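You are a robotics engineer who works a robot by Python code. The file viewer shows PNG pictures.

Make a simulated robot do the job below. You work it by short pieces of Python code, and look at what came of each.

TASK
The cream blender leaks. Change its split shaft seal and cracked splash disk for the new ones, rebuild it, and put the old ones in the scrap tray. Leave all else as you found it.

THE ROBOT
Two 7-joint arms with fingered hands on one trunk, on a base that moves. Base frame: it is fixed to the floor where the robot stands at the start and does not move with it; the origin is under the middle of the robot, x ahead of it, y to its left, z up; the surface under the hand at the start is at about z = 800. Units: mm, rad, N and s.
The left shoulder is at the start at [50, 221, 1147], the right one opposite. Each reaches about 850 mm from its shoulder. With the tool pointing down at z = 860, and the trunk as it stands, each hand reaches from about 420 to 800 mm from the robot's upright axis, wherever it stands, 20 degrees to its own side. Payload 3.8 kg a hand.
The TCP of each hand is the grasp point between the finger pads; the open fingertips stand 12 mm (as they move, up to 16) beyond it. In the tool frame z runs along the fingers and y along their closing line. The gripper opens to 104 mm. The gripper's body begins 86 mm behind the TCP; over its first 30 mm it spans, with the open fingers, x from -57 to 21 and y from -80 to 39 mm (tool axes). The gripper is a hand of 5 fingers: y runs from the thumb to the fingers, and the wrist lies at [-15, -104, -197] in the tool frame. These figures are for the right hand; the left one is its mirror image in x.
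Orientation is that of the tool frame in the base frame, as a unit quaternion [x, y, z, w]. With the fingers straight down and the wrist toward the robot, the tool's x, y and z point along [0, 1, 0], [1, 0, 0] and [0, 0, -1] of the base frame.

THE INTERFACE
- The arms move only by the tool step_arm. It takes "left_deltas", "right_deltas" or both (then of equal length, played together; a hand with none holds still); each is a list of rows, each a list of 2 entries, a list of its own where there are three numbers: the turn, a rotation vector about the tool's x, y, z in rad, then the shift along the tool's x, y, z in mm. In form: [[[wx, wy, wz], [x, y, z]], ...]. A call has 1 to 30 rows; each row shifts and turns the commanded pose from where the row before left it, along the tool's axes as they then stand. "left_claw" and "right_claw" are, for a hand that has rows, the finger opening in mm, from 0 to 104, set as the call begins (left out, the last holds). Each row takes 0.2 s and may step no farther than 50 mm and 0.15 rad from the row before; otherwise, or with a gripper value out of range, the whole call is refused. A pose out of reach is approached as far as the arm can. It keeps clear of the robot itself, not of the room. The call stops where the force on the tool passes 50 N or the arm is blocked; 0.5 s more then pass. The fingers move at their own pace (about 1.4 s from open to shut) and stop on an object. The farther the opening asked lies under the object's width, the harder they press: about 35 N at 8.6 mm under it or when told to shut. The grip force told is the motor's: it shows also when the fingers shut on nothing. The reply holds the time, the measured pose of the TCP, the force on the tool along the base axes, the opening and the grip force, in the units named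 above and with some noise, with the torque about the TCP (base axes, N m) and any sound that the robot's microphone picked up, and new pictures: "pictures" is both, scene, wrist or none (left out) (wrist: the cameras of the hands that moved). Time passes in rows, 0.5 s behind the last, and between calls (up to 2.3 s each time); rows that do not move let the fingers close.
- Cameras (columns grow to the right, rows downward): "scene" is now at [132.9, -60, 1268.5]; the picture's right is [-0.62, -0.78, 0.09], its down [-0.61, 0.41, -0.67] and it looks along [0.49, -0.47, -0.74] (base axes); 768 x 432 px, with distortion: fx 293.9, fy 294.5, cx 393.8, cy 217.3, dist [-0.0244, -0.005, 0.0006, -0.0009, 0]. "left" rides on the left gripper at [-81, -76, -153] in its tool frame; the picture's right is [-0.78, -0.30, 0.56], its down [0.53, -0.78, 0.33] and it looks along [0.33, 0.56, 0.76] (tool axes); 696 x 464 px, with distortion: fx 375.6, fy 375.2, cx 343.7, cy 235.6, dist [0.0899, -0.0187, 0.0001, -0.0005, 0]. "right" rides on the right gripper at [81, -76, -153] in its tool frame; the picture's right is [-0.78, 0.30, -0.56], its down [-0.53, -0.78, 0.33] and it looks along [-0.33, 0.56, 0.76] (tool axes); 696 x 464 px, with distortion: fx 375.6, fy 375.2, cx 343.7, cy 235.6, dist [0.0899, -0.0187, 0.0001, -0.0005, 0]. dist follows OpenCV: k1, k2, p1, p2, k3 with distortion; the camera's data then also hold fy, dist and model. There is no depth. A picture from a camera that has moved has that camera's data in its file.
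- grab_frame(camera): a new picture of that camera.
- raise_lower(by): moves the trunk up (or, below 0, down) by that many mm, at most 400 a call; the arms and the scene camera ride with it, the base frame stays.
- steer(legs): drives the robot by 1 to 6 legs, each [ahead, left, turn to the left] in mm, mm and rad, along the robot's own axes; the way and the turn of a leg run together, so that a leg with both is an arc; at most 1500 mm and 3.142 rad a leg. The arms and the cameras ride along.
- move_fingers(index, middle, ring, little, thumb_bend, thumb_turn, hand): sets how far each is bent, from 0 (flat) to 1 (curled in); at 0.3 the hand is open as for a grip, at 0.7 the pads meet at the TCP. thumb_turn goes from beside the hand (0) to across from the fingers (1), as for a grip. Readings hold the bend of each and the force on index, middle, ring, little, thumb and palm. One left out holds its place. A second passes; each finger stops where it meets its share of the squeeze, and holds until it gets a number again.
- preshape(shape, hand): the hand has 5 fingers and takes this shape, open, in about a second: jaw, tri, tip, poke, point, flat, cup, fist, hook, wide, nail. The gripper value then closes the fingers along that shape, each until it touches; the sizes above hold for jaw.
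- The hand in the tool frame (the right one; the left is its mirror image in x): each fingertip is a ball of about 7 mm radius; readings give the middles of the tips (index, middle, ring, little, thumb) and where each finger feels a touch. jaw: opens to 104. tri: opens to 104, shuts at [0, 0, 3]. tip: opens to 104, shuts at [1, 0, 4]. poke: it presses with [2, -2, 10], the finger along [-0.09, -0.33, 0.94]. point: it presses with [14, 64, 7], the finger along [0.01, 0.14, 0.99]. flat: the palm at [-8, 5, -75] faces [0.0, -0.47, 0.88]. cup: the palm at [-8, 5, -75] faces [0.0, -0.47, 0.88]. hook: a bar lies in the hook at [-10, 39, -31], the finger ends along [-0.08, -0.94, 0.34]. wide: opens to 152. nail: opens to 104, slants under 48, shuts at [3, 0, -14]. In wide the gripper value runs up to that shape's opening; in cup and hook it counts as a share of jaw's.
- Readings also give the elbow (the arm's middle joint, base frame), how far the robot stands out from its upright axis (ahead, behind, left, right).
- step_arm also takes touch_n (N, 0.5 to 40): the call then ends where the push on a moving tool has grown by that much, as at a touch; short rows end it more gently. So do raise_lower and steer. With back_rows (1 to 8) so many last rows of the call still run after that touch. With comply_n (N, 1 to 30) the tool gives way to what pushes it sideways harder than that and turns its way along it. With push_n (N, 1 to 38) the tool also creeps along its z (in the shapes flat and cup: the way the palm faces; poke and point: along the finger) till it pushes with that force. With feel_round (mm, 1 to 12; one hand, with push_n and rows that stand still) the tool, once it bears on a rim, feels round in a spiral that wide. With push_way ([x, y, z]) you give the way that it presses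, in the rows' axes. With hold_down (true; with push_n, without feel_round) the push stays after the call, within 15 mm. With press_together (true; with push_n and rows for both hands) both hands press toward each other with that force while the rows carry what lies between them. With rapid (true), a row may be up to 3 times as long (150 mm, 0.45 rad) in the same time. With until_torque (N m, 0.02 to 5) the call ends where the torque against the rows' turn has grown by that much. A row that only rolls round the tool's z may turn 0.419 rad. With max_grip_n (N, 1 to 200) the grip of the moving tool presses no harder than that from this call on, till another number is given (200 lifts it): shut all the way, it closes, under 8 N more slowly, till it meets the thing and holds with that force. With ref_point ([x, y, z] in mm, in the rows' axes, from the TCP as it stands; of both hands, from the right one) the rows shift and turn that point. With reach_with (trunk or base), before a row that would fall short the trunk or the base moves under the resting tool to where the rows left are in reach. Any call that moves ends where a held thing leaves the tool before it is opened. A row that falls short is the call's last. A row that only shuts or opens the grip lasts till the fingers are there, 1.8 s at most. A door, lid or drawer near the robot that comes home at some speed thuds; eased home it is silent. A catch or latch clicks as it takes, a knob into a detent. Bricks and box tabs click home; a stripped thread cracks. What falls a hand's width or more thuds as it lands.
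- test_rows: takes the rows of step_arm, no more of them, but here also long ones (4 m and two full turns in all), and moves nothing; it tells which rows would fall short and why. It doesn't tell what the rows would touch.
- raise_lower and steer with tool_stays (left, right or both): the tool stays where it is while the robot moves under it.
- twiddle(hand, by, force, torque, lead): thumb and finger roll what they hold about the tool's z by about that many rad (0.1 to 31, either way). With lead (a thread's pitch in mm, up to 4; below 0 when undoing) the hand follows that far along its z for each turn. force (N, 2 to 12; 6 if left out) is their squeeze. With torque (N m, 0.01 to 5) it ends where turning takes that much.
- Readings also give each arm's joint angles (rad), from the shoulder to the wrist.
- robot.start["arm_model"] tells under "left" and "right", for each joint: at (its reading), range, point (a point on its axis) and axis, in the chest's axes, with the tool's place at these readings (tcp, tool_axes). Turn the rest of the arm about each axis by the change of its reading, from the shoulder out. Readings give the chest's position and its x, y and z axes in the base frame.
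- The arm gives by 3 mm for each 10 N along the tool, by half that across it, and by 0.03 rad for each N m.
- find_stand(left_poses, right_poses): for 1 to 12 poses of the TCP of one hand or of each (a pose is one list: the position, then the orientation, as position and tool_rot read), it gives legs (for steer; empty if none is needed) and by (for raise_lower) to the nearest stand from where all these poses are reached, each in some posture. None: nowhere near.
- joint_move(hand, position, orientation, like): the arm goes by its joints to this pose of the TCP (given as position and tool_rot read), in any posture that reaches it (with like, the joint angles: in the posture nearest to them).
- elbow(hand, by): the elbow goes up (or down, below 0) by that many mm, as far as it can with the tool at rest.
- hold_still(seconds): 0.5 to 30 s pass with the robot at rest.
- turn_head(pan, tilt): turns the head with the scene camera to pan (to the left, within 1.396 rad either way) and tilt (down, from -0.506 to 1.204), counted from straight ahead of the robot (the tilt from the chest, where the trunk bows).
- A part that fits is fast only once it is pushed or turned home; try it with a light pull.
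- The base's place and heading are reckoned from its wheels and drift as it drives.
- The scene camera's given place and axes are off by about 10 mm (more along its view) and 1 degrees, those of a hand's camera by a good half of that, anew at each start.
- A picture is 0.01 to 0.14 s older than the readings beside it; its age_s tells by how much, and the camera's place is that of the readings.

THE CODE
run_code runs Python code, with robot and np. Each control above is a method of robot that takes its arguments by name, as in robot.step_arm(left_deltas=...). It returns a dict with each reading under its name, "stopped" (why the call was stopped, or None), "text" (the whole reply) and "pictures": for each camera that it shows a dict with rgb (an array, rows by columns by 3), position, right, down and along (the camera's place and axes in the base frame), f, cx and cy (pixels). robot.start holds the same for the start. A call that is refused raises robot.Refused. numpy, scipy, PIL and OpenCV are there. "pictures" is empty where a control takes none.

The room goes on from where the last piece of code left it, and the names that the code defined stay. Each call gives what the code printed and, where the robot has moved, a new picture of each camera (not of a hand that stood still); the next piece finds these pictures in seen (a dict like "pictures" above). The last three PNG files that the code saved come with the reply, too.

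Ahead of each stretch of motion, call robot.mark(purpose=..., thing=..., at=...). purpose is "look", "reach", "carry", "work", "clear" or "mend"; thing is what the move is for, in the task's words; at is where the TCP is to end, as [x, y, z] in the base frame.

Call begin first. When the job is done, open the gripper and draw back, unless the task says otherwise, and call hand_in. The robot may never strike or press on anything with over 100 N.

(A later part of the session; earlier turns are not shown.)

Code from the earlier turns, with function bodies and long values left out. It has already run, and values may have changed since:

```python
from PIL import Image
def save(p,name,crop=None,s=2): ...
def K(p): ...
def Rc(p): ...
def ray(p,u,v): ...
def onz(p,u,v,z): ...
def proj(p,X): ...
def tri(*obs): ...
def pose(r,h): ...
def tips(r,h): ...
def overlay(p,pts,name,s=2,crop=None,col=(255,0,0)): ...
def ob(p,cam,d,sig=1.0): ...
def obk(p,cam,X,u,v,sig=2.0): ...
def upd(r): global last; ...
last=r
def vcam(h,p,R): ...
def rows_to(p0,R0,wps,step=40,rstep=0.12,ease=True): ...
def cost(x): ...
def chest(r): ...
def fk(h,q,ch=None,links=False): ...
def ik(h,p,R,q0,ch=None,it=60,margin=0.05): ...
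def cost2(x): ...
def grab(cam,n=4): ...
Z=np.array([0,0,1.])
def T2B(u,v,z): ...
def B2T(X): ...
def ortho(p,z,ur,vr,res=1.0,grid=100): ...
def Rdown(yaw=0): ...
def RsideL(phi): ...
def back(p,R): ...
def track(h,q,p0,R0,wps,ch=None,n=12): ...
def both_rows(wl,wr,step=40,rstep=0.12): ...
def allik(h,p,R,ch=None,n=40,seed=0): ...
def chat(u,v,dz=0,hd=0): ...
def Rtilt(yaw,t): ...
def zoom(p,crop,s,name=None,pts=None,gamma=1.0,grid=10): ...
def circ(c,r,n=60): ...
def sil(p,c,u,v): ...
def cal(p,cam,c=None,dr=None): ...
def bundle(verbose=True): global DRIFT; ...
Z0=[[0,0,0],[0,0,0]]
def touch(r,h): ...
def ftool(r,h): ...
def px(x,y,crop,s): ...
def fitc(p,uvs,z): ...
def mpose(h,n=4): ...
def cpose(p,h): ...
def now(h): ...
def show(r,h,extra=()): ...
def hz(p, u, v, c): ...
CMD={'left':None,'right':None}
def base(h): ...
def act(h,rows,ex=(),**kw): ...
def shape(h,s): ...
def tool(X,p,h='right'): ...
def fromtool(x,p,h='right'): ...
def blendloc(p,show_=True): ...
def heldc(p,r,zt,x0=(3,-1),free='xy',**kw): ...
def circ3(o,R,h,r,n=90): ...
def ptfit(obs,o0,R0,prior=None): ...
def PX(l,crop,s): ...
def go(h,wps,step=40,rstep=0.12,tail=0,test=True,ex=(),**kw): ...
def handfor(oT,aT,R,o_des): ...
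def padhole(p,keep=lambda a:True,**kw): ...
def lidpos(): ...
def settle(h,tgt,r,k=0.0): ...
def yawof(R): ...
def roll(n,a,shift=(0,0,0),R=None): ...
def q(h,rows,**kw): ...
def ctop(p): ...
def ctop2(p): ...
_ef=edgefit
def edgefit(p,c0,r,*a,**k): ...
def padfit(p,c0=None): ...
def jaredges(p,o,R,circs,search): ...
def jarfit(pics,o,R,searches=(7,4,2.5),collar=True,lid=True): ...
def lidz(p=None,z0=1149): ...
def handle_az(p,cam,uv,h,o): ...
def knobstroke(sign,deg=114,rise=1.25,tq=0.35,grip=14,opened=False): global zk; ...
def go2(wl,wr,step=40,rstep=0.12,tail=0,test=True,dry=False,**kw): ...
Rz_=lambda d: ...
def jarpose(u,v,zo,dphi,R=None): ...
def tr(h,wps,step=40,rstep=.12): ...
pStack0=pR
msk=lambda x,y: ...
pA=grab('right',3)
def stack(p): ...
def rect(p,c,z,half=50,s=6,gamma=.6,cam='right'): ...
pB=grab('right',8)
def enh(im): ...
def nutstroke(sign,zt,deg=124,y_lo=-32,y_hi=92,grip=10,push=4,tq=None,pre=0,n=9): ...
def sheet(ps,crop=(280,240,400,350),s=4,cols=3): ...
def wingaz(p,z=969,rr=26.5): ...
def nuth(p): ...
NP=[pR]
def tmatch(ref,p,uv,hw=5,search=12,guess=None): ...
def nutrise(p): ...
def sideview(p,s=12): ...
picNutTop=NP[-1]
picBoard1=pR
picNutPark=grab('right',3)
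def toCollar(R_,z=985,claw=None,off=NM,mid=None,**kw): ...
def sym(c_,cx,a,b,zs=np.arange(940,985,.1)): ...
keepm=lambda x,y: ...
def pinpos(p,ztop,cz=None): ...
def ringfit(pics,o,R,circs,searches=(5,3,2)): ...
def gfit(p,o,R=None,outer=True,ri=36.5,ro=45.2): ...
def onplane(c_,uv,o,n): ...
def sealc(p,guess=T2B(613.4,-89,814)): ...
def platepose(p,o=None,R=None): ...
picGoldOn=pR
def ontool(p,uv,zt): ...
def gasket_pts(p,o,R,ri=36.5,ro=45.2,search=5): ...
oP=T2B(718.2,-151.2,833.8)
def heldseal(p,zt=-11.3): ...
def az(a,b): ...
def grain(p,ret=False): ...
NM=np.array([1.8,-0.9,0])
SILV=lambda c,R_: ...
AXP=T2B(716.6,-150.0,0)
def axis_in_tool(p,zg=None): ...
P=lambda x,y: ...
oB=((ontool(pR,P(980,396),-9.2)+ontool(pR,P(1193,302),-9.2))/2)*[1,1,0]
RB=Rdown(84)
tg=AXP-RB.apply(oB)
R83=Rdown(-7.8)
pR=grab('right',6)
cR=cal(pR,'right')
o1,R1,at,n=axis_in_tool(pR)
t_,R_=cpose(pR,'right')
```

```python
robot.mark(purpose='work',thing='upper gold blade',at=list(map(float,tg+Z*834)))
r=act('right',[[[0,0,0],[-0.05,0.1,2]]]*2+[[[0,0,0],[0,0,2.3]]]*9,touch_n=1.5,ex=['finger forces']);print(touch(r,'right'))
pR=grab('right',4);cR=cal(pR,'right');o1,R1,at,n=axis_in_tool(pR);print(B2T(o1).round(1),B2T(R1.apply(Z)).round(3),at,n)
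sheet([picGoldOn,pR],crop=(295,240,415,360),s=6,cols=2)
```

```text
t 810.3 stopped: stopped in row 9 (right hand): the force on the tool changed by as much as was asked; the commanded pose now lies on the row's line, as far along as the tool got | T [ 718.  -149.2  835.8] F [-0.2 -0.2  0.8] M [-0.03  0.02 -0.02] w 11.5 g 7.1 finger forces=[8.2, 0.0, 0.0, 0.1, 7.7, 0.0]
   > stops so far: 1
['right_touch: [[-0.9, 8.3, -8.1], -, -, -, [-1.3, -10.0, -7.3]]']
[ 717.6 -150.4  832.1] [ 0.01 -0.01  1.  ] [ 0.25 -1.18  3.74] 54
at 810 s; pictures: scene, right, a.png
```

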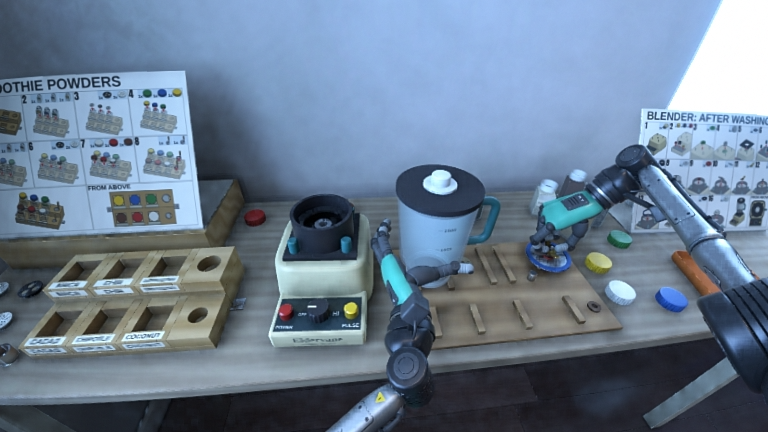

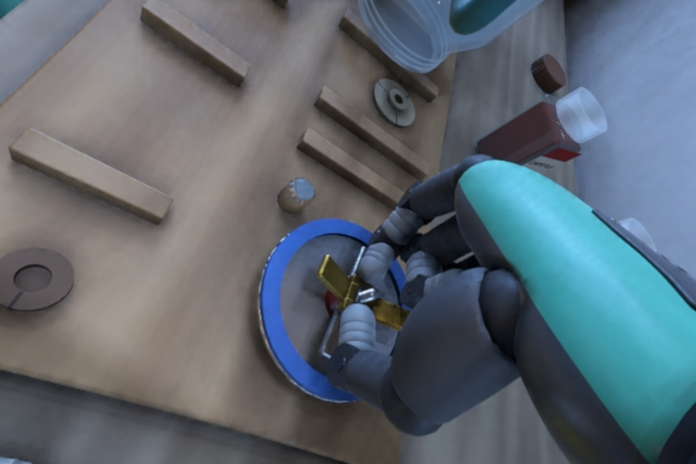

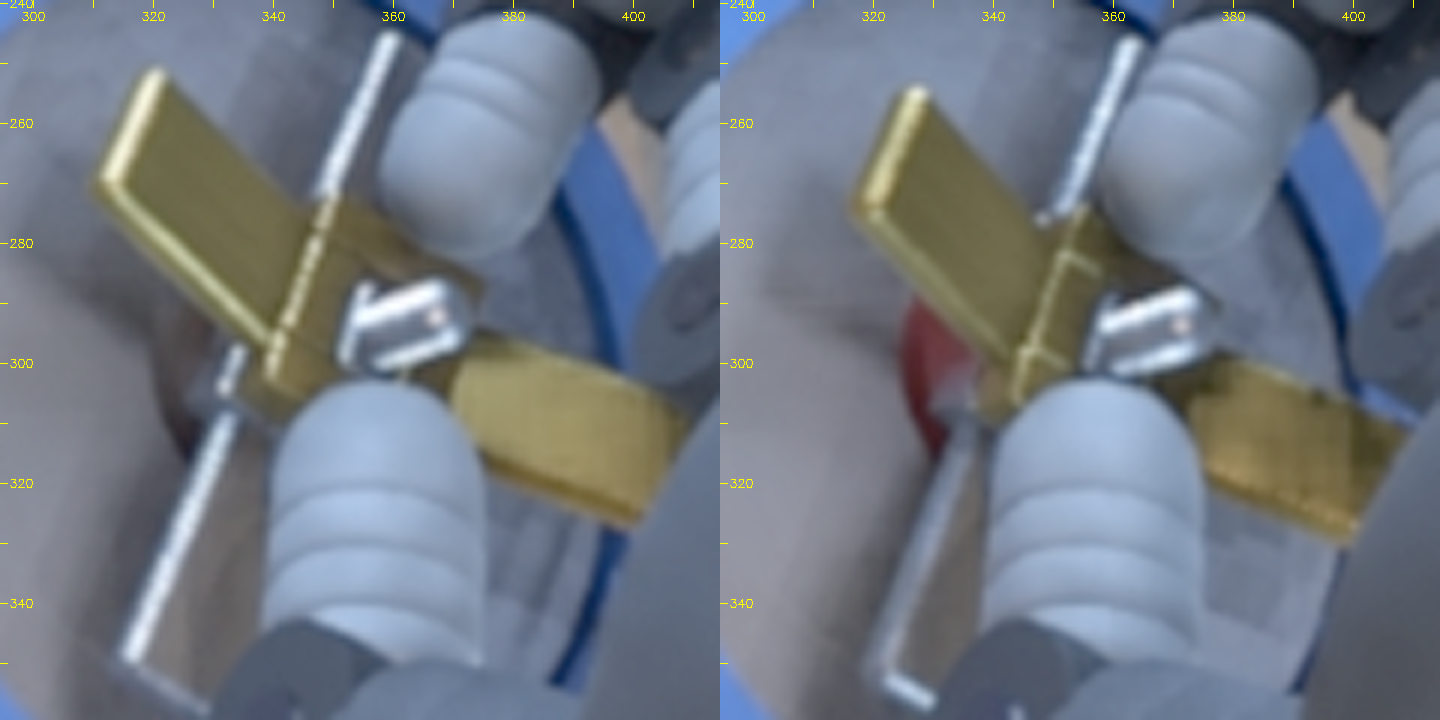

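```python
r=act('right',[Z0]*4,push_n=3,ex=['finger forces'])
pA1=grab('right',3)
r=act('right',[[[0,0,0],[0,0,-1.2]]]+[[[0,0,np.radians(58)/8],[0,0,0]]]*8,ref_point=[0.3,-1.3,0],ex=['finger forces'])
pA2=grab('right',3)
robot.mark(purpose='clear',thing='upper gold blade',at=list(map(float,AXP+Z*872)))
r=act('right',[Z0,Z0,Z0,[[0,0,0],[0,0,-4]],[[0,0,0],[0,0,-12]],[[0,0,0],[0,0,-20]]],claw=27)
pR=grab('right',6);cR=cal(pR,'right');picGoldIn=pR;o1,R1,at,n=axis_in_tool(pR);print(B2T(o1).round(1),B2T(R1.apply(Z)).round(3),at,n,yawof(now('right')[1]))
sheet([pA1,pA2],crop=(295,240,415,360),s=5,cols=2)
Image.fromarray(rect(pR,o1,o1[2]+4.5,50,9,.6)).save('b.png')
```

```text
t 811.2 stopped: None | T [ 717.7 -149.1  835.8] F [0.3 0.1 3.8] M [-0.    0.03  0.  ] w 11.5 g 6.7 finger forces=[8.6, 0.0, 0.0, 0.1, 8.6, 0.0]
   > stops so far: 1
t 813.9 stopped: None | T [ 718.2 -151.4  836.2] F [-0.2 -0.8  1.4] M [ 0.02 -0.01  0.03] w 11.5 g 7.1 finger forces=[7.8, 0.1, 0.0, 0.1, 8.8, 0.1]
   > stops so far: 1
t 816.6 stopped: None | T [ 719.1 -153.2  869.8] F [0.1 0.4 0.3] M [-0.01  0.   -0.03] w 26.9 g 0.2 
   > stops so far: 1
[ 717.3 -151.4  832.4] [0. 0. 1.] [ 2.37 -0.88 37.44] 70 26.097567016254633
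at 817 s; pictures: scene, right, a.png, b.png
```

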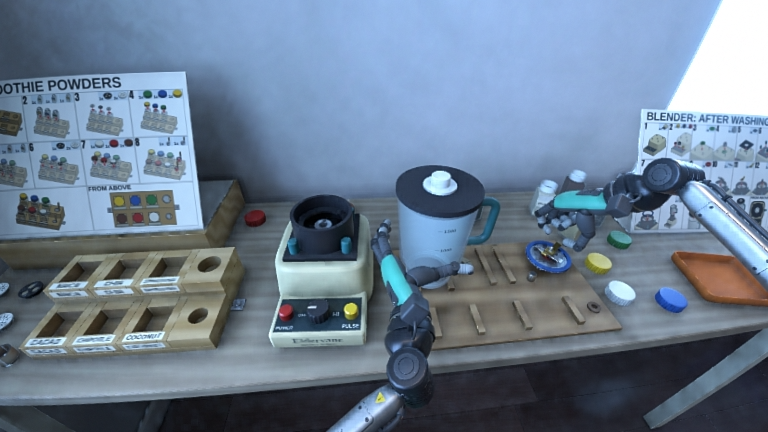

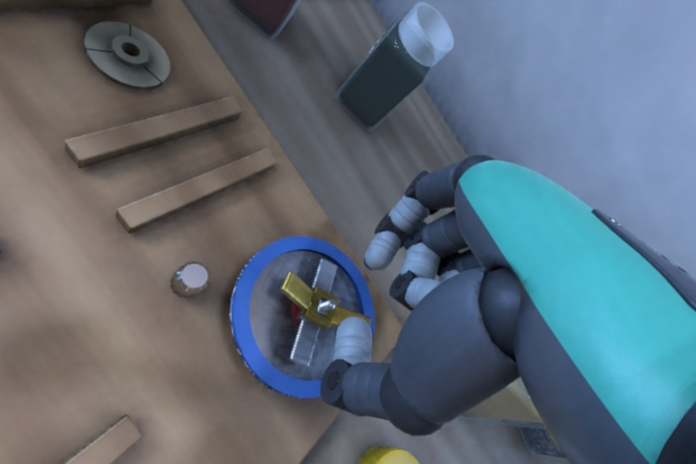

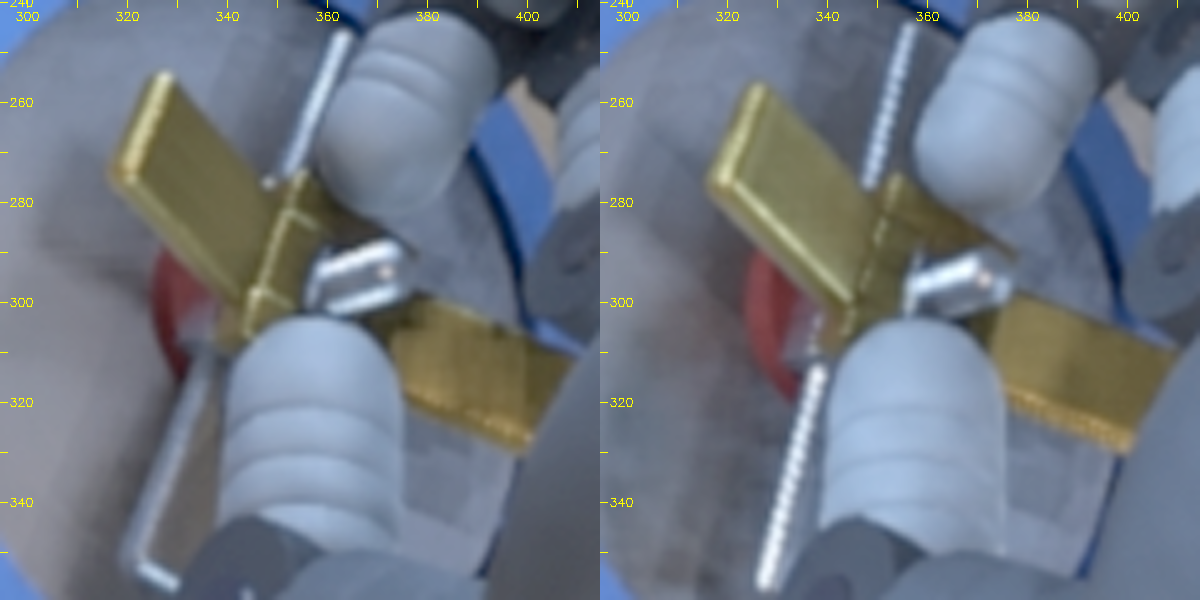

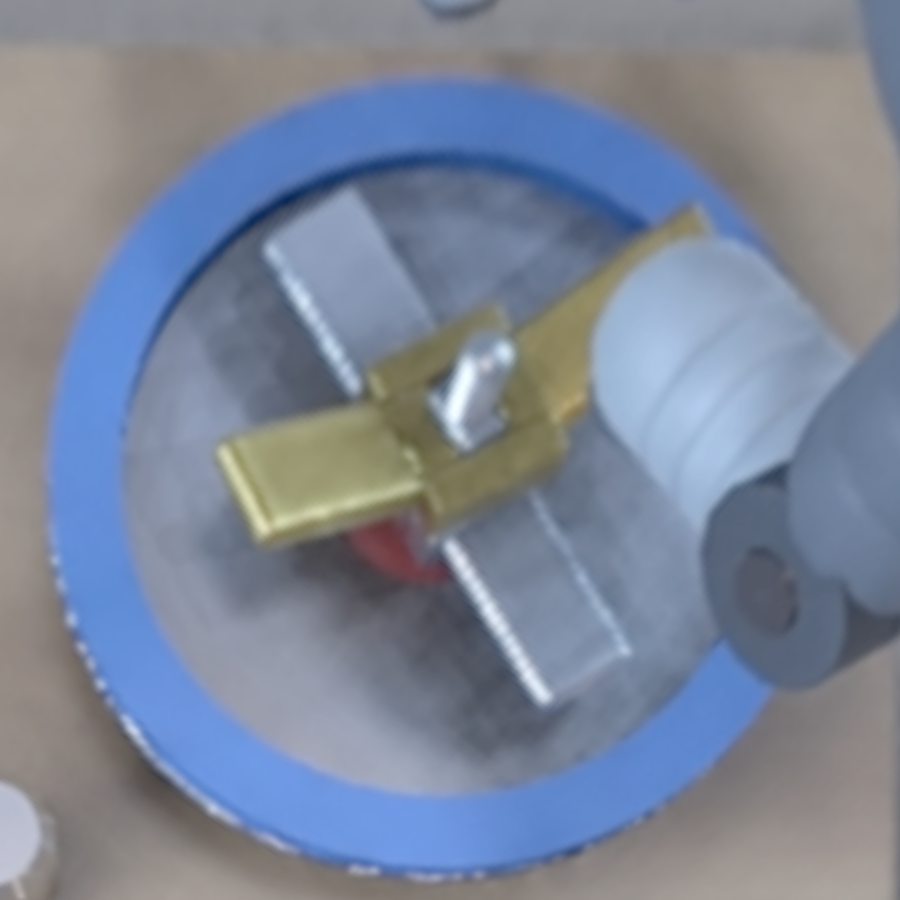

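```python
import inspect
pS=grab('scene',3);pR=grab('right',4)
from PIL import Image
Image.fromarray(pS['rgb']).save('s.png');Image.fromarray(pR['rgb']).save('r.png')
print(B2T(now('right')[0]),yawof(now('right')[1]),B2T(oP),NM,B2T(AXP) if AXP is not None else None)
```

```text
[ 719.13 -153.19  869.84] 26.097567016254633 [ 718.2 -151.2  833.8] [ 1.8 -0.9  0. ] [ 716.6 -150.     0. ]
at 817 s; pictures: s.png, r.png
```

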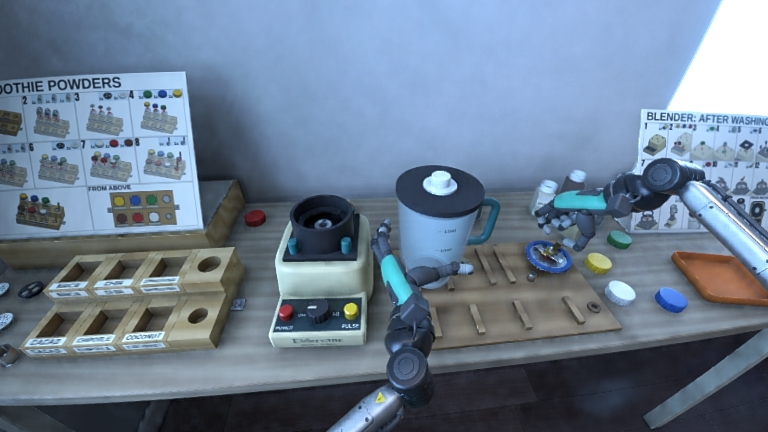

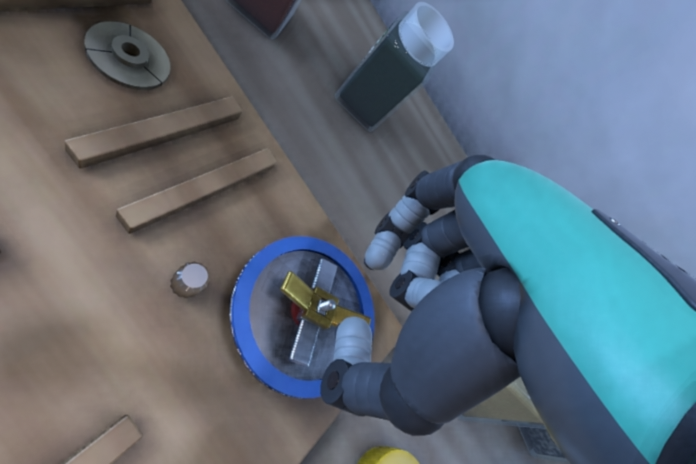

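```python
c_=cal(pR,'right')
im=zoom(pR,(160,240,230,310),10,gamma=.8)
im2=zoom(pR,(290,270,360,340),10,gamma=.8)
Image.fromarray(np.hstack([im,im2])).save('a.png')
o1,R1,e,inn,out=gfit(pR,oP);print(B2T(o1),B2T(R1.apply(Z)),e,len(inn),len(out))
print(last['text'])
```

```text
[ 717.22 -151.39  832.49] [0. 0. 1.] 0.4022112820389018 69 69
time_s: 816.6
left_position: [678.3, -176.7, 920.6]
left_tool_rot: [0.393, 0.561, -0.412, 0.601]
left_wrist_force: [-0.3, -0.1, 0.2]
left_torque: [-0.02, 0.02, -0.02]
left_gripper_width: 151.3
left_gripper_force: 0.1
left_shape: wide
left_bend: [0.14, 0.16, 0.13, 0.0, 0.0, 1.0]
left_finger forces: [0.0, 0.0, 0.0, 0.1, 0.0, 0.0]
left_fingertips: [[-5.8, 82.4, -13.4], [10.5, 83.2, -13.0], [27.4, 83.5, -17.1], [46.1, 77.0, -38.4], [0.1, -82.8, -14.8]]
left_joint angles: [0.508, 0.033, -1.012, 1.649, -1.159, -0.92, 2.932]
left_elbow: [471.6, 294.9, 847.9]
right_position: [589.8, -438.2, 871.4]
right_tool_rot: [0.697, 0.717, 0.0, -0.001]
right_wrist_force: [0.3, 0.3, 0.3]
right_torque: [-0.01, 0.01, -0.03]
right_gripper_width: 26.9
right_gripper_force: 0.2
right_shape: nail
right_bend: [0.71, 0.93, 0.95, 0.96, 0.5, 1.0]
right_finger forces: [0.0, 0.0, 0.0, 0.0, 0.0, 0.0]
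right_fingertips: [[2.3, 20.3, -13.9], [-8.4, -3.9, -47.5], [-25.2, -7.1, -55.2], [-35.8, -8.7, -62.4], [2.4, -21.3, -15.0]]
right_joint angles: [0.792, 1.073, -0.401, 1.454, 1.372, -1.18, -0.393]
right_elbow: [191.4, -320.0, 1012.8]
right joints allow a turn about the tool's z of: [3.142, -1.222]
trunk travel left (down, up): [-199.0, 258.0]
robot x, y, heading: [231.3, 177.9, -0.433]
stands out: [638.0, 382.0, 343.0, 538.0]
chest position: [250.9, 169.0, 1126.6]
chest axes: [[0.8958, -0.4096, -0.1726], [0.4159, 0.9094, 0.0002], [0.1569, -0.0719, 0.985]]
head pan, tilt: [-0.12, 0.499]
stops so far: 1
at 817 s; pictures: a.png
```

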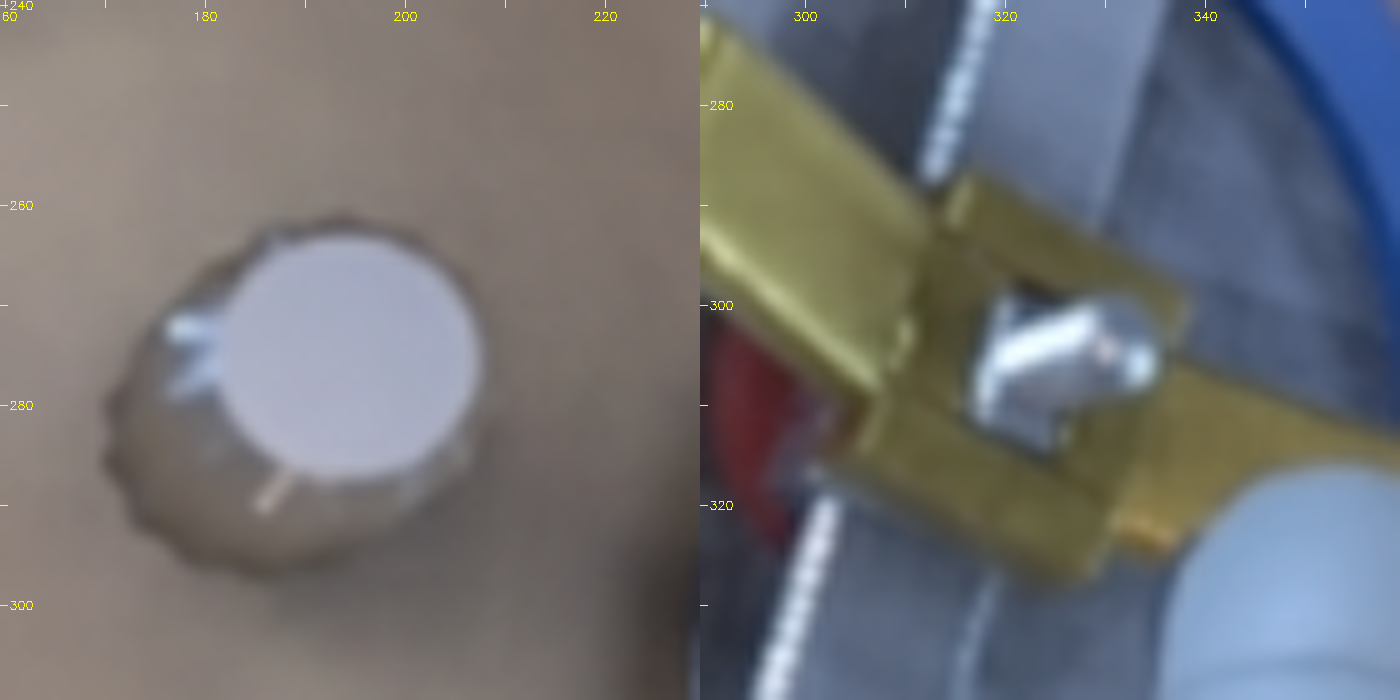

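```python
for z in (826,828.5,830):
    print(z,B2T(onz(c_,194.1,274.8,z)).round(1))
# nut top fit
c,rr,e,n=edgefit(c_,onz(c_,194.1,274.8,828.5),7.,'xyr',search=3,n=60);print(B2T(c),rr,e,n)
for z in (843,844,845):print('hub',z,B2T(onz(c_,321.8,305.5,z)).round(1))
for z in (851,852,853.5):print('pin',z,B2T(onz(c_,330.6,304.0,z)).round(1))
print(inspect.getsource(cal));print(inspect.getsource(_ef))
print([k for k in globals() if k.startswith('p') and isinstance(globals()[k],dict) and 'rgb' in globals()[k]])
print(len(NP))
```

```text
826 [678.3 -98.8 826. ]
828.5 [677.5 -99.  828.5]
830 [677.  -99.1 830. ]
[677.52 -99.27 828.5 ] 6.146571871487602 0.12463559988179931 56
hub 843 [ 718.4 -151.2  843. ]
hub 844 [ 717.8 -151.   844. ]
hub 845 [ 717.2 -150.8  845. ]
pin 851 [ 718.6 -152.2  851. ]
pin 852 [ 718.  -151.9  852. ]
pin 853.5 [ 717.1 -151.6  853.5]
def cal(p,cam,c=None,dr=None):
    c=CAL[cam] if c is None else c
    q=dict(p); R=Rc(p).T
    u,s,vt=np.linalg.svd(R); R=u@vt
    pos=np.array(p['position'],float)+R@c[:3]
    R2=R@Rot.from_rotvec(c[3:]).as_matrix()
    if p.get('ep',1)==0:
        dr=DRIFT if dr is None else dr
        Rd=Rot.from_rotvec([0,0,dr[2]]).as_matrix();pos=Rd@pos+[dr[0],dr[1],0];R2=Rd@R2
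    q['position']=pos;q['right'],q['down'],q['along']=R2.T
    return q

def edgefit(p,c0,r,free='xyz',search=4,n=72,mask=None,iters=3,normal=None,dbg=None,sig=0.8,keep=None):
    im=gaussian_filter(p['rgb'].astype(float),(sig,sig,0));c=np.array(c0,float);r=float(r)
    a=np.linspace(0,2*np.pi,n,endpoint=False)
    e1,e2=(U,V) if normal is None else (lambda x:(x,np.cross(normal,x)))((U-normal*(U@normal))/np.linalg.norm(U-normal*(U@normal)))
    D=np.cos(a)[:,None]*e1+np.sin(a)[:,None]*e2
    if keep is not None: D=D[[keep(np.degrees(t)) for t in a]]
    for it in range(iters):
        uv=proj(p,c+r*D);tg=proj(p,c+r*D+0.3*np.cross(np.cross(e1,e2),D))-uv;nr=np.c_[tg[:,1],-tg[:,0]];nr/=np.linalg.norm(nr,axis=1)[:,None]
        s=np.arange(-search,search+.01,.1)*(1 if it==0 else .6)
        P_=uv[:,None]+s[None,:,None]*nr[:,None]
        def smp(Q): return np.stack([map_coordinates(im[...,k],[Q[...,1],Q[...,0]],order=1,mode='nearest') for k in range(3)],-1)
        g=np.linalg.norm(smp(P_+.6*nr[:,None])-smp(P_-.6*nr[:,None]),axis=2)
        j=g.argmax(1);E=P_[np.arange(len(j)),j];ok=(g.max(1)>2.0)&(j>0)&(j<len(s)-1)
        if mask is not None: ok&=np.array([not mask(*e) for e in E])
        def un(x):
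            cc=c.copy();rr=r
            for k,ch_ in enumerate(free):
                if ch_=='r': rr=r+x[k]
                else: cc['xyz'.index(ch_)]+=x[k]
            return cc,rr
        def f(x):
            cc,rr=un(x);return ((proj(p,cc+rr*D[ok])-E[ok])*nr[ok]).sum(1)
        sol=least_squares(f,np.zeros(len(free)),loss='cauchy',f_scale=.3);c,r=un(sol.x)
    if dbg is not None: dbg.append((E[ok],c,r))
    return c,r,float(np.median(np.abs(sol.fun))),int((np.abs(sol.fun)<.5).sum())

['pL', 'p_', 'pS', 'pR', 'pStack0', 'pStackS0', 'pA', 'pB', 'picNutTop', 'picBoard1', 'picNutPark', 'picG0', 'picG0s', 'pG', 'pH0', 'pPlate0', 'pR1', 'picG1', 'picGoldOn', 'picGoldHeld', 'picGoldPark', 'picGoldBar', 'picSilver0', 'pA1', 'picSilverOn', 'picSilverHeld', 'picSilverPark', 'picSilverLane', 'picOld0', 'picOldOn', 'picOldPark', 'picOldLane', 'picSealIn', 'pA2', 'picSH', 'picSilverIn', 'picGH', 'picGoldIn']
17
at 817 s; pictures: none, as the robot has not moved
```

```python
for k in ['picNutTop','picBoard1','picNutPark','pA','pB','pStack0']:
    p_=globals()[k];t,R=cpose(p_,'right');print(k,B2T(t).round(1),round(yawof(R),1), 'nut in tool',tool(T2B(677.5,-99.2,828.5),p_).round(1))
sheet([picNutTop,picBoard1,picNutPark,pA,pB,pStack0],crop=(260,220,420,380),s=3)
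```

```text
picNutTop [733.2 305.2 980.7] 95.7 nut in tool [  96.  -396.9  152. ]
picBoard1 [677.9 -97.7 847.8] 45.2 nut in tool [-0.7 -1.2 19.4]
picNutPark [679.6 -98.  823.3] 45.1 nut in tool [ 0.6 -2.4 -5.2]
pA [733.2 305.4 975.2] 87.9 nut in tool [  40.8 -406.3  147. ]
pB [733.4 304.7 979.8] 87.6 nut in tool [  38.6 -405.1  153.6]
pStack0 [ 731.8  302.  1008.3] 87.9 nut in tool [  39.3 -402.8  180.1]
at 817 s; pictures: a.png
```

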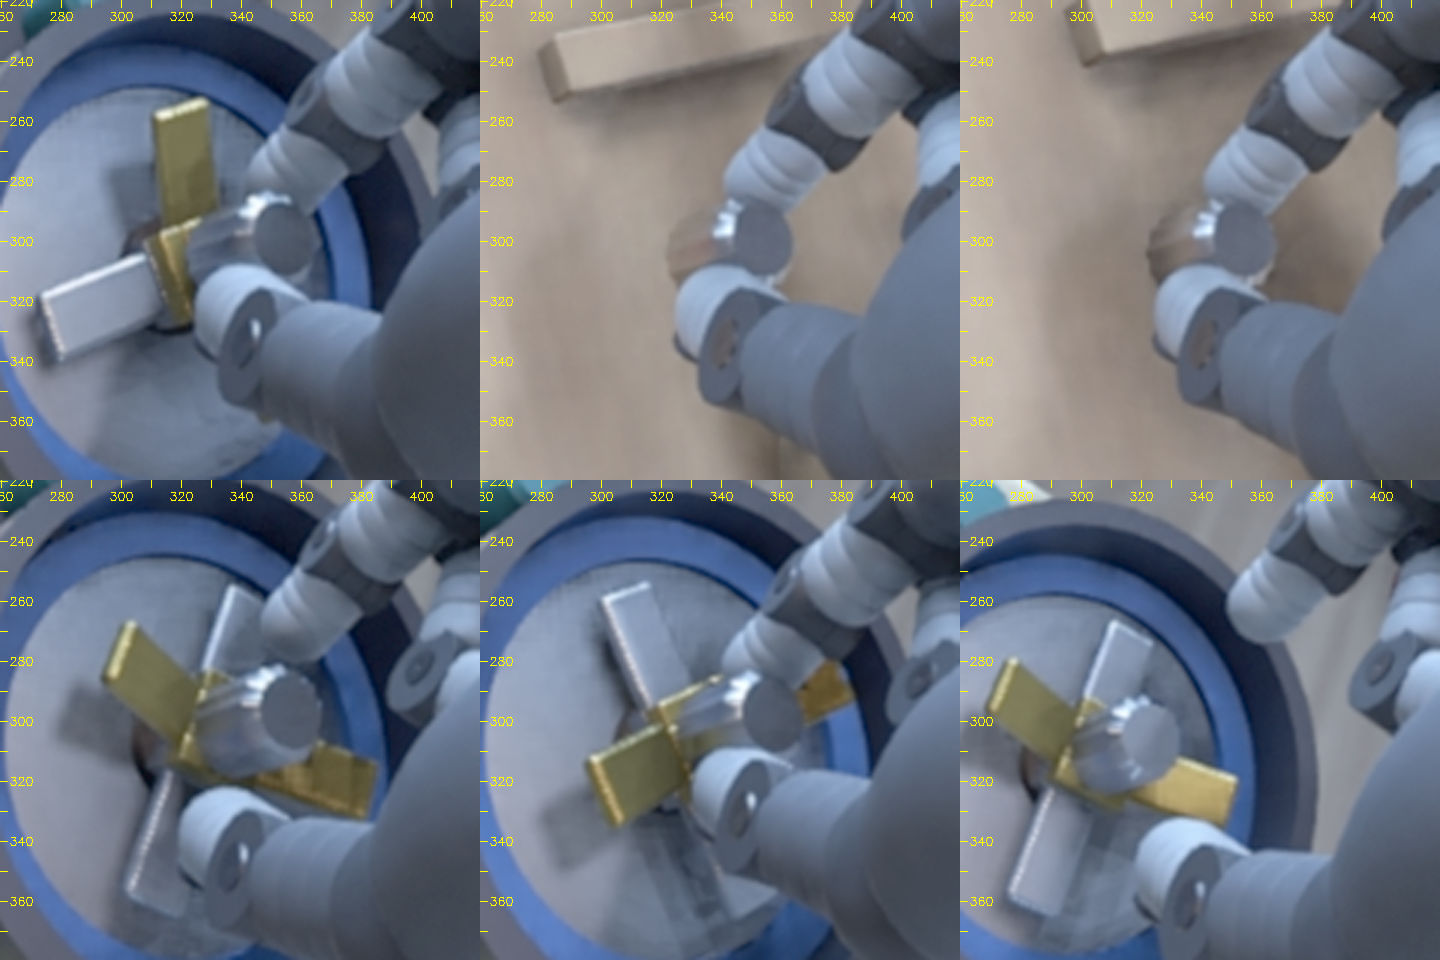

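```python
print(ontool(picNutPark,(353.5,298.7),-5.3),ontool(picBoard1,(353.5,298.7),-5.3))
NUT=T2B(677.5,-99.2,0);AXP=T2B(717.3,-151.3,0)
RN=Rdown(52)
robot.mark(purpose='reach',thing='cap nut',at=list(map(float,NUT+Z*823)))
shape('right','tip')
CMD['right']=None
tg=NUT-RN.apply([1.0,-1.2,0])
r=go('right',[(tg+Z*866+T2B(8,-12,0),Rdown(47)),(tg+Z*848,RN)],step=22,tail=3,claw=28,ex=['fingertips'])
p_=grab('right');c_=cal(p_,'right')
print(tool(NUT+Z*828.5,p_))
zoom(p_,(200,180,460,400),4,'a.png',pts=circ(NUT+Z*828.5,6.15),gamma=.7);
```

```text
[ 2.04 -2.46 -5.3 ] [ 2.04 -2.46 -5.3 ]
t 817.5 stopped: None | T [ 719.  -153.2  869.6] F [-0.6  0.7  0.1] M [-0.01  0.   -0.01] w 96.1 g 0.0 fingertips=[[-0.3, 58.5, 2.2], [-8.4, -3.9, -47.5], [-25.2, -7.1, -55.2], [-35.8, -8.7, -62.4], [0.8, -58.6, 2.3]]
   > stops so far: 1
t 820.1 stopped: None | T [679.3 -98.1 851.8] F [0.1 0.3 0.1] M [ 0.01 -0.07  0.02] w 26.5 g 0.0 fingertips=[[-0.2, 22.2, 4.1], [-9.4, -2.7, -46.8], [-24.1, -7.2, -55.1], [-35.8, -8.7, -62.4], [0.0, -22.6, 2.8]]
   > stops so far: 1
[ 0.67 -1.99 23.31]
at 820 s; pictures: scene, right, a.png
```

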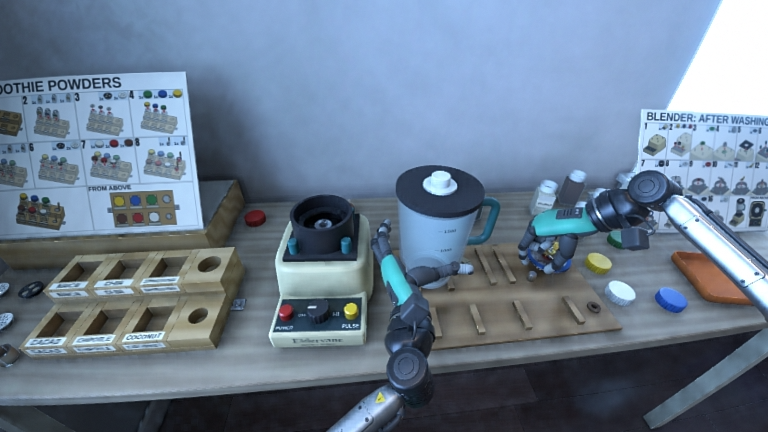

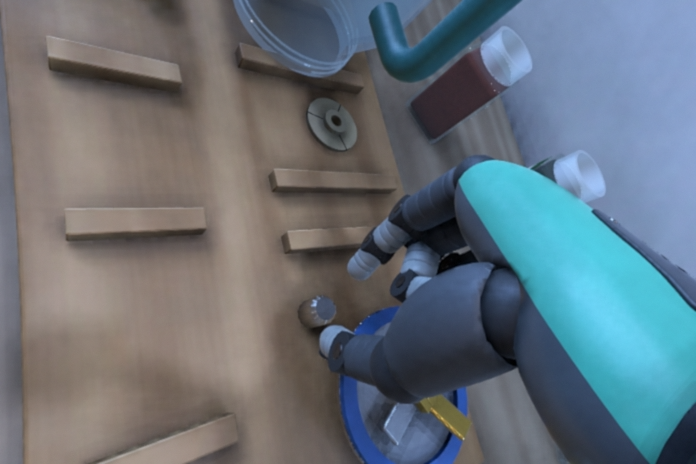

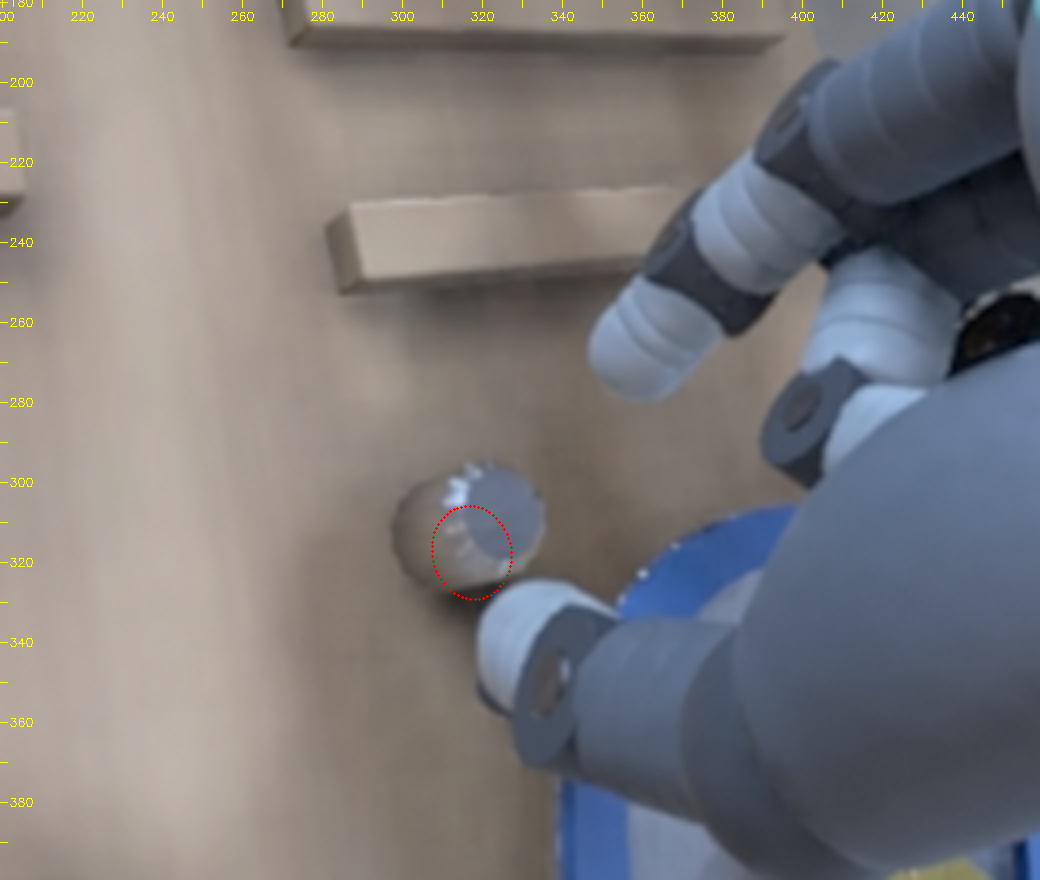

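```python
X=onz(c_,325.3,307.2,828.5);print(B2T(X),tool(X,p_))
print(B2T(tri((cal(pR,'right'),194.1,274.8),(c_,325.3,307.2))[0]),tri((cal(pR,'right'),194.1,274.8),(c_,325.3,307.2))[1])
print(B2T(CMD['right'][0]) if CMD['right'] else None,B2T(now('right')[0]), B2T(now('right')[1].apply(Z)))
```

```text
[677.49 -98.16 828.5 ] [ 1.32 -1.17 23.31]
[677.67 -98.53 828.2 ] [0.4, 0.4]
[679.03 -98.87 848.  ] [679.3  -98.07 851.8 ] [-0.  0. -1.]
at 820 s; pictures: none, as the robot has not moved
```

```python
r=go('right',[(tg+Z*823.2,RN)],step=9,tail=1,touch_n=3,ex=['fingertips'])
p_=grab('right');c_=cal(p_,'right')
c,rr,e,n=edgefit(c_,T2B(677.6,-98.6,828.3),6.15,'xy',search=3,n=60);print(B2T(c),tool(c,p_),e,n)
zoom(c_,(280,240,420,360),7,'a.png',pts=circ(c,6.15),gamma=.7);
```

```text
t 822.1 stopped: None | T [678.9 -96.6 825.5] F [-0.8  0.2 -0.3] M [ 0.01 -0.   -0.01] w 26.9 g 0.0 fingertips=[[-0.2, 22.2, 4.1], [-9.4, -2.7, -46.8], [-24.9, -6.9, -55.3], [-35.8, -8.7, -62.4], [0.0, -22.6, 2.8]]
   > stops so far: 1
[675.69 -98.49 828.3 ] [ 1.32 -3.48 -2.76] 0.3118541109395439 37
at 822 s; pictures: scene, right, a.png
```

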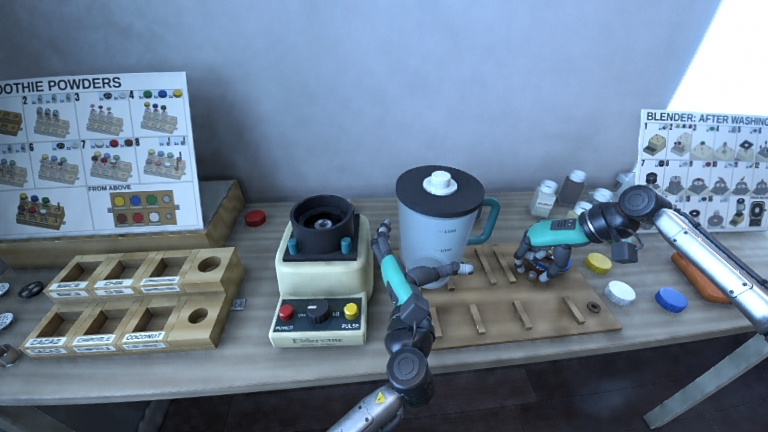

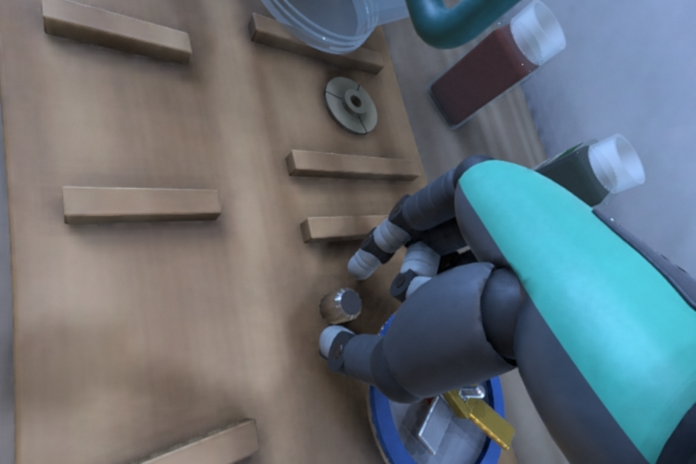

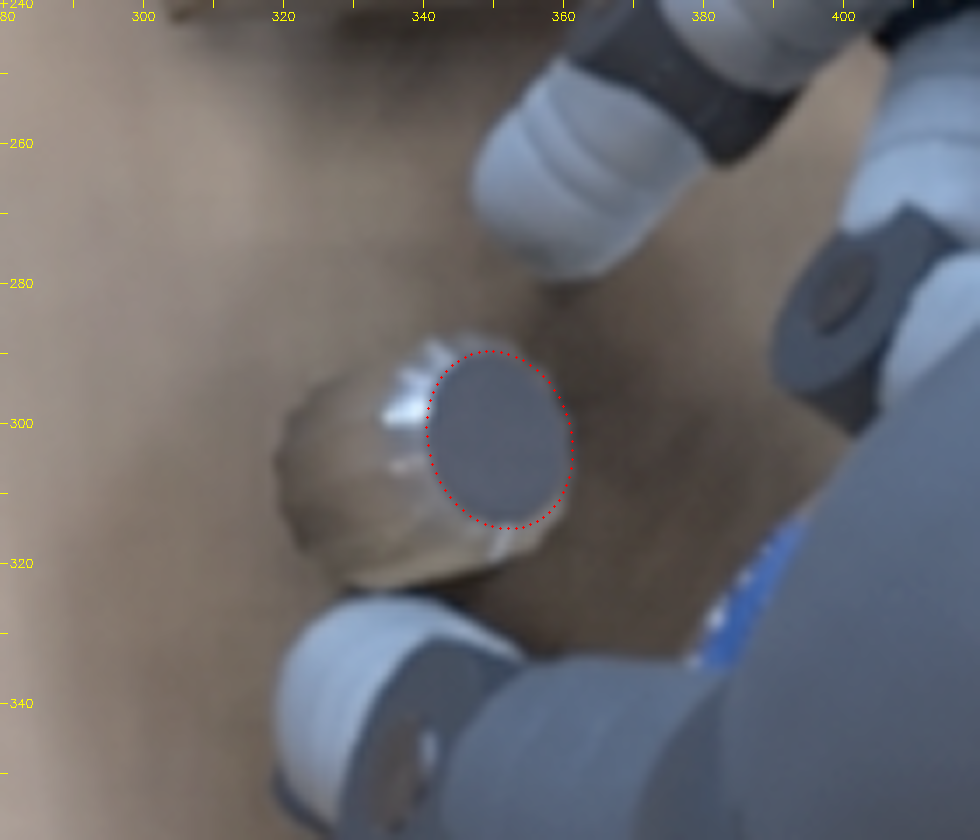

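```python
CMD['right']=None
r=act('right',[[[0,0,0],[0,-0.6,0.8]],Z0,Z0,Z0,Z0],claw=0,max_grip_n=10,ex=['fingertips','finger forces'])
print(touch(r,'right'))
p_=grab('right');c_=cal(p_,'right')
c,rr,e,n=edgefit(c_,T2B(676.5,-98.5,828.3),6.15,'xy',search=3,n=60);print(B2T(c),tool(c,p_),e,n)
zoom(c_,(280,240,420,360),7,'a.png',pts=circ(c,6.15),gamma=.7);picNutPick=p_
```

```text
t 823.6 stopped: None | T [678.  -96.9 824.7] F [-0.4  0.2  0.6] M [ 0.02 -0.01 -0.04] w 13.4 g 9.6 fingertips=[[0.3, 12.5, 2.7], [-9.7, -2.5, -52.0], [-24.5, -7.7, -60.2], [-35.2, -7.4, -65.6], [-0.6, -14.0, 2.4]] finger forces=[9.1, 0.0, 0.0, 0.1, 9.1, 0.0]
   > stops so far: 1
['right_touch: [[1.1, 8.4, 3.0], -, -, -, [0.1, -8.0, 2.3]]']
[677.06 -98.15 828.3 ] [-0.03 -1.51 -3.59] 0.3517746858920008 36
at 824 s; pictures: scene, right, a.png
```

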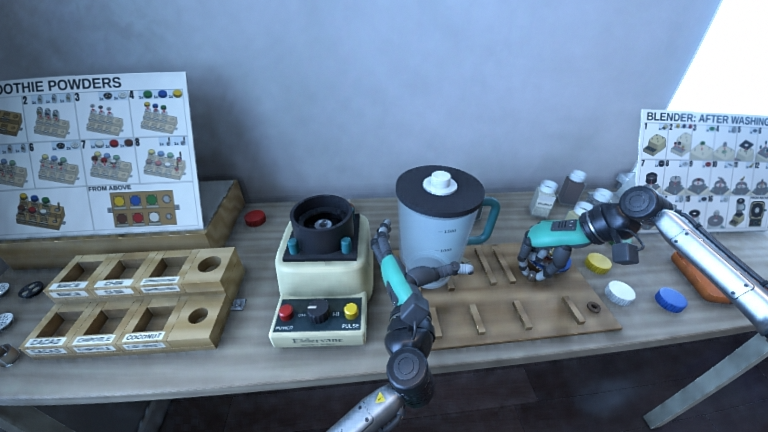

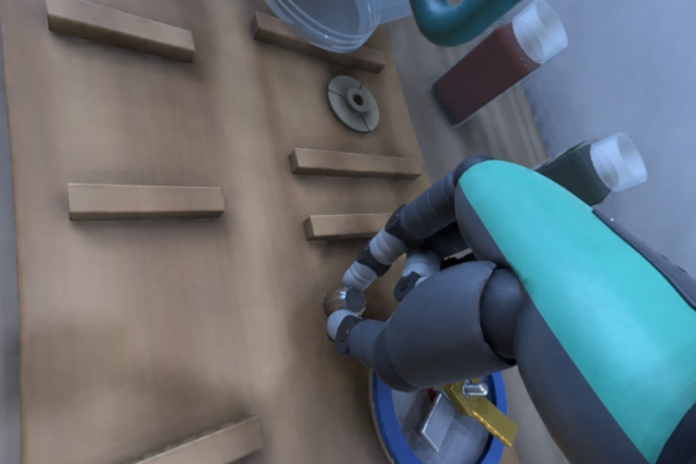

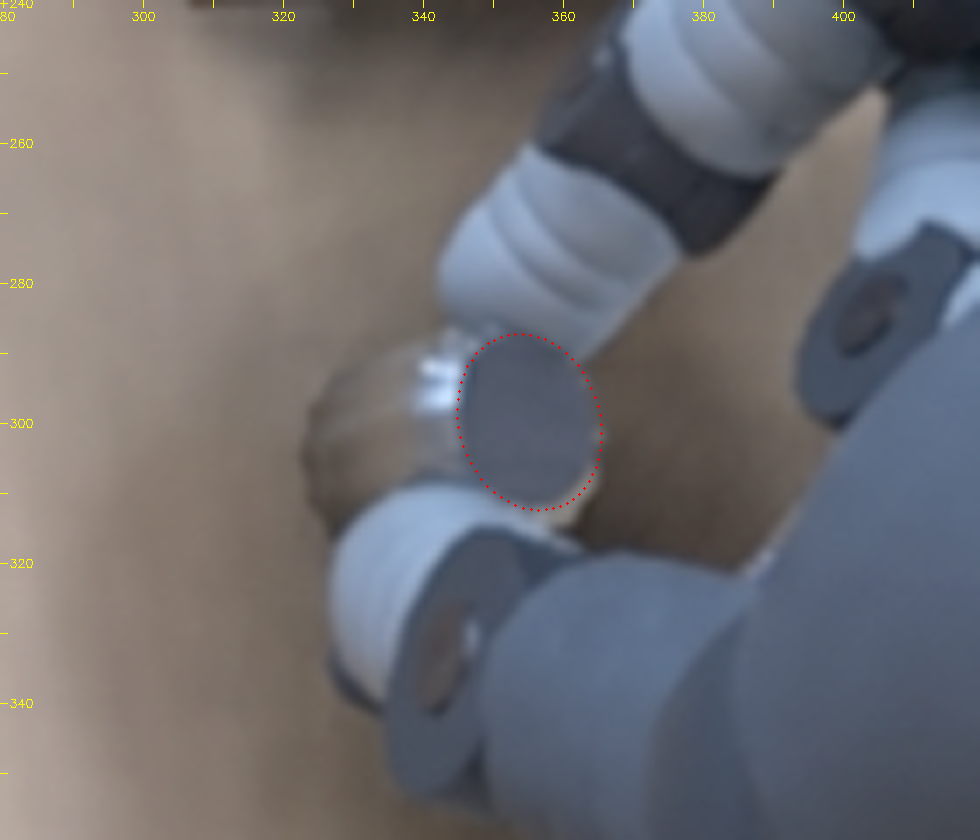

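```python
NT=np.array([0.,-1.5,0]);RS=Rdown(84)
robot.mark(purpose='carry',thing='cap nut',at=list(map(float,AXP+Z*864)))
p0,R0=now('right');CMD['right']=None
tg=AXP-RS.apply(NT)
r=go('right',[(p0+Z*22,R0),(T2B(684,-107,876),Rdown(58)),(T2B(703,-133,883),Rdown(72)),(tg+Z*879,RS),(tg+Z*873,RS)],step=18,tail=3,ex=['finger forces'])
p_=grab('right');c_=cal(p_,'right')
o1,R1,e,inn,out=gfit(p_,oP);print('plate',B2T(o1).round(2),B2T(R1.apply(Z)).round(3),e,len(inn),len(out),'tool',tool(o1,p_).round(2))
t_,R_=cpose(p_,'right')
c,rr,e,n=edgefit(c_,fromtool([0,-1.5,-3.6],p_),6.15,'xy',search=3,n=60);print('nut',B2T(c),tool(c,p_),e,n)
zoom(c_,(260,230,420,370),6,'a.png',pts=np.vstack([circ(c,6.15),circ(c-Z*18.5,8),circ(o1*[1,1,0]+Z*853.5,2.5,20)]),gamma=.7);
```

```text
t 826.3 stopped: None | T [ 717.9 -150.1  872. ] F [-0.8 -0.5 -0.6] M [0.02 0.03 0.02] w 13.1 g 10.0 finger forces=[8.7, 0.0, 0.0, 0.0, 8.8, 0.1]
   > stops so far: 1
plate [ 716.99 -151.58  833.91] [0.01 0.   1.  ] 0.5475687174712873 72 72 tool [ 0.79 -1.59 38.05]
nut [ 717.37 -151.38  875.56] [ 0.43 -1.33 -3.6 ] 0.3036591399084216 43
at 826 s; pictures: scene, right, a.png
```

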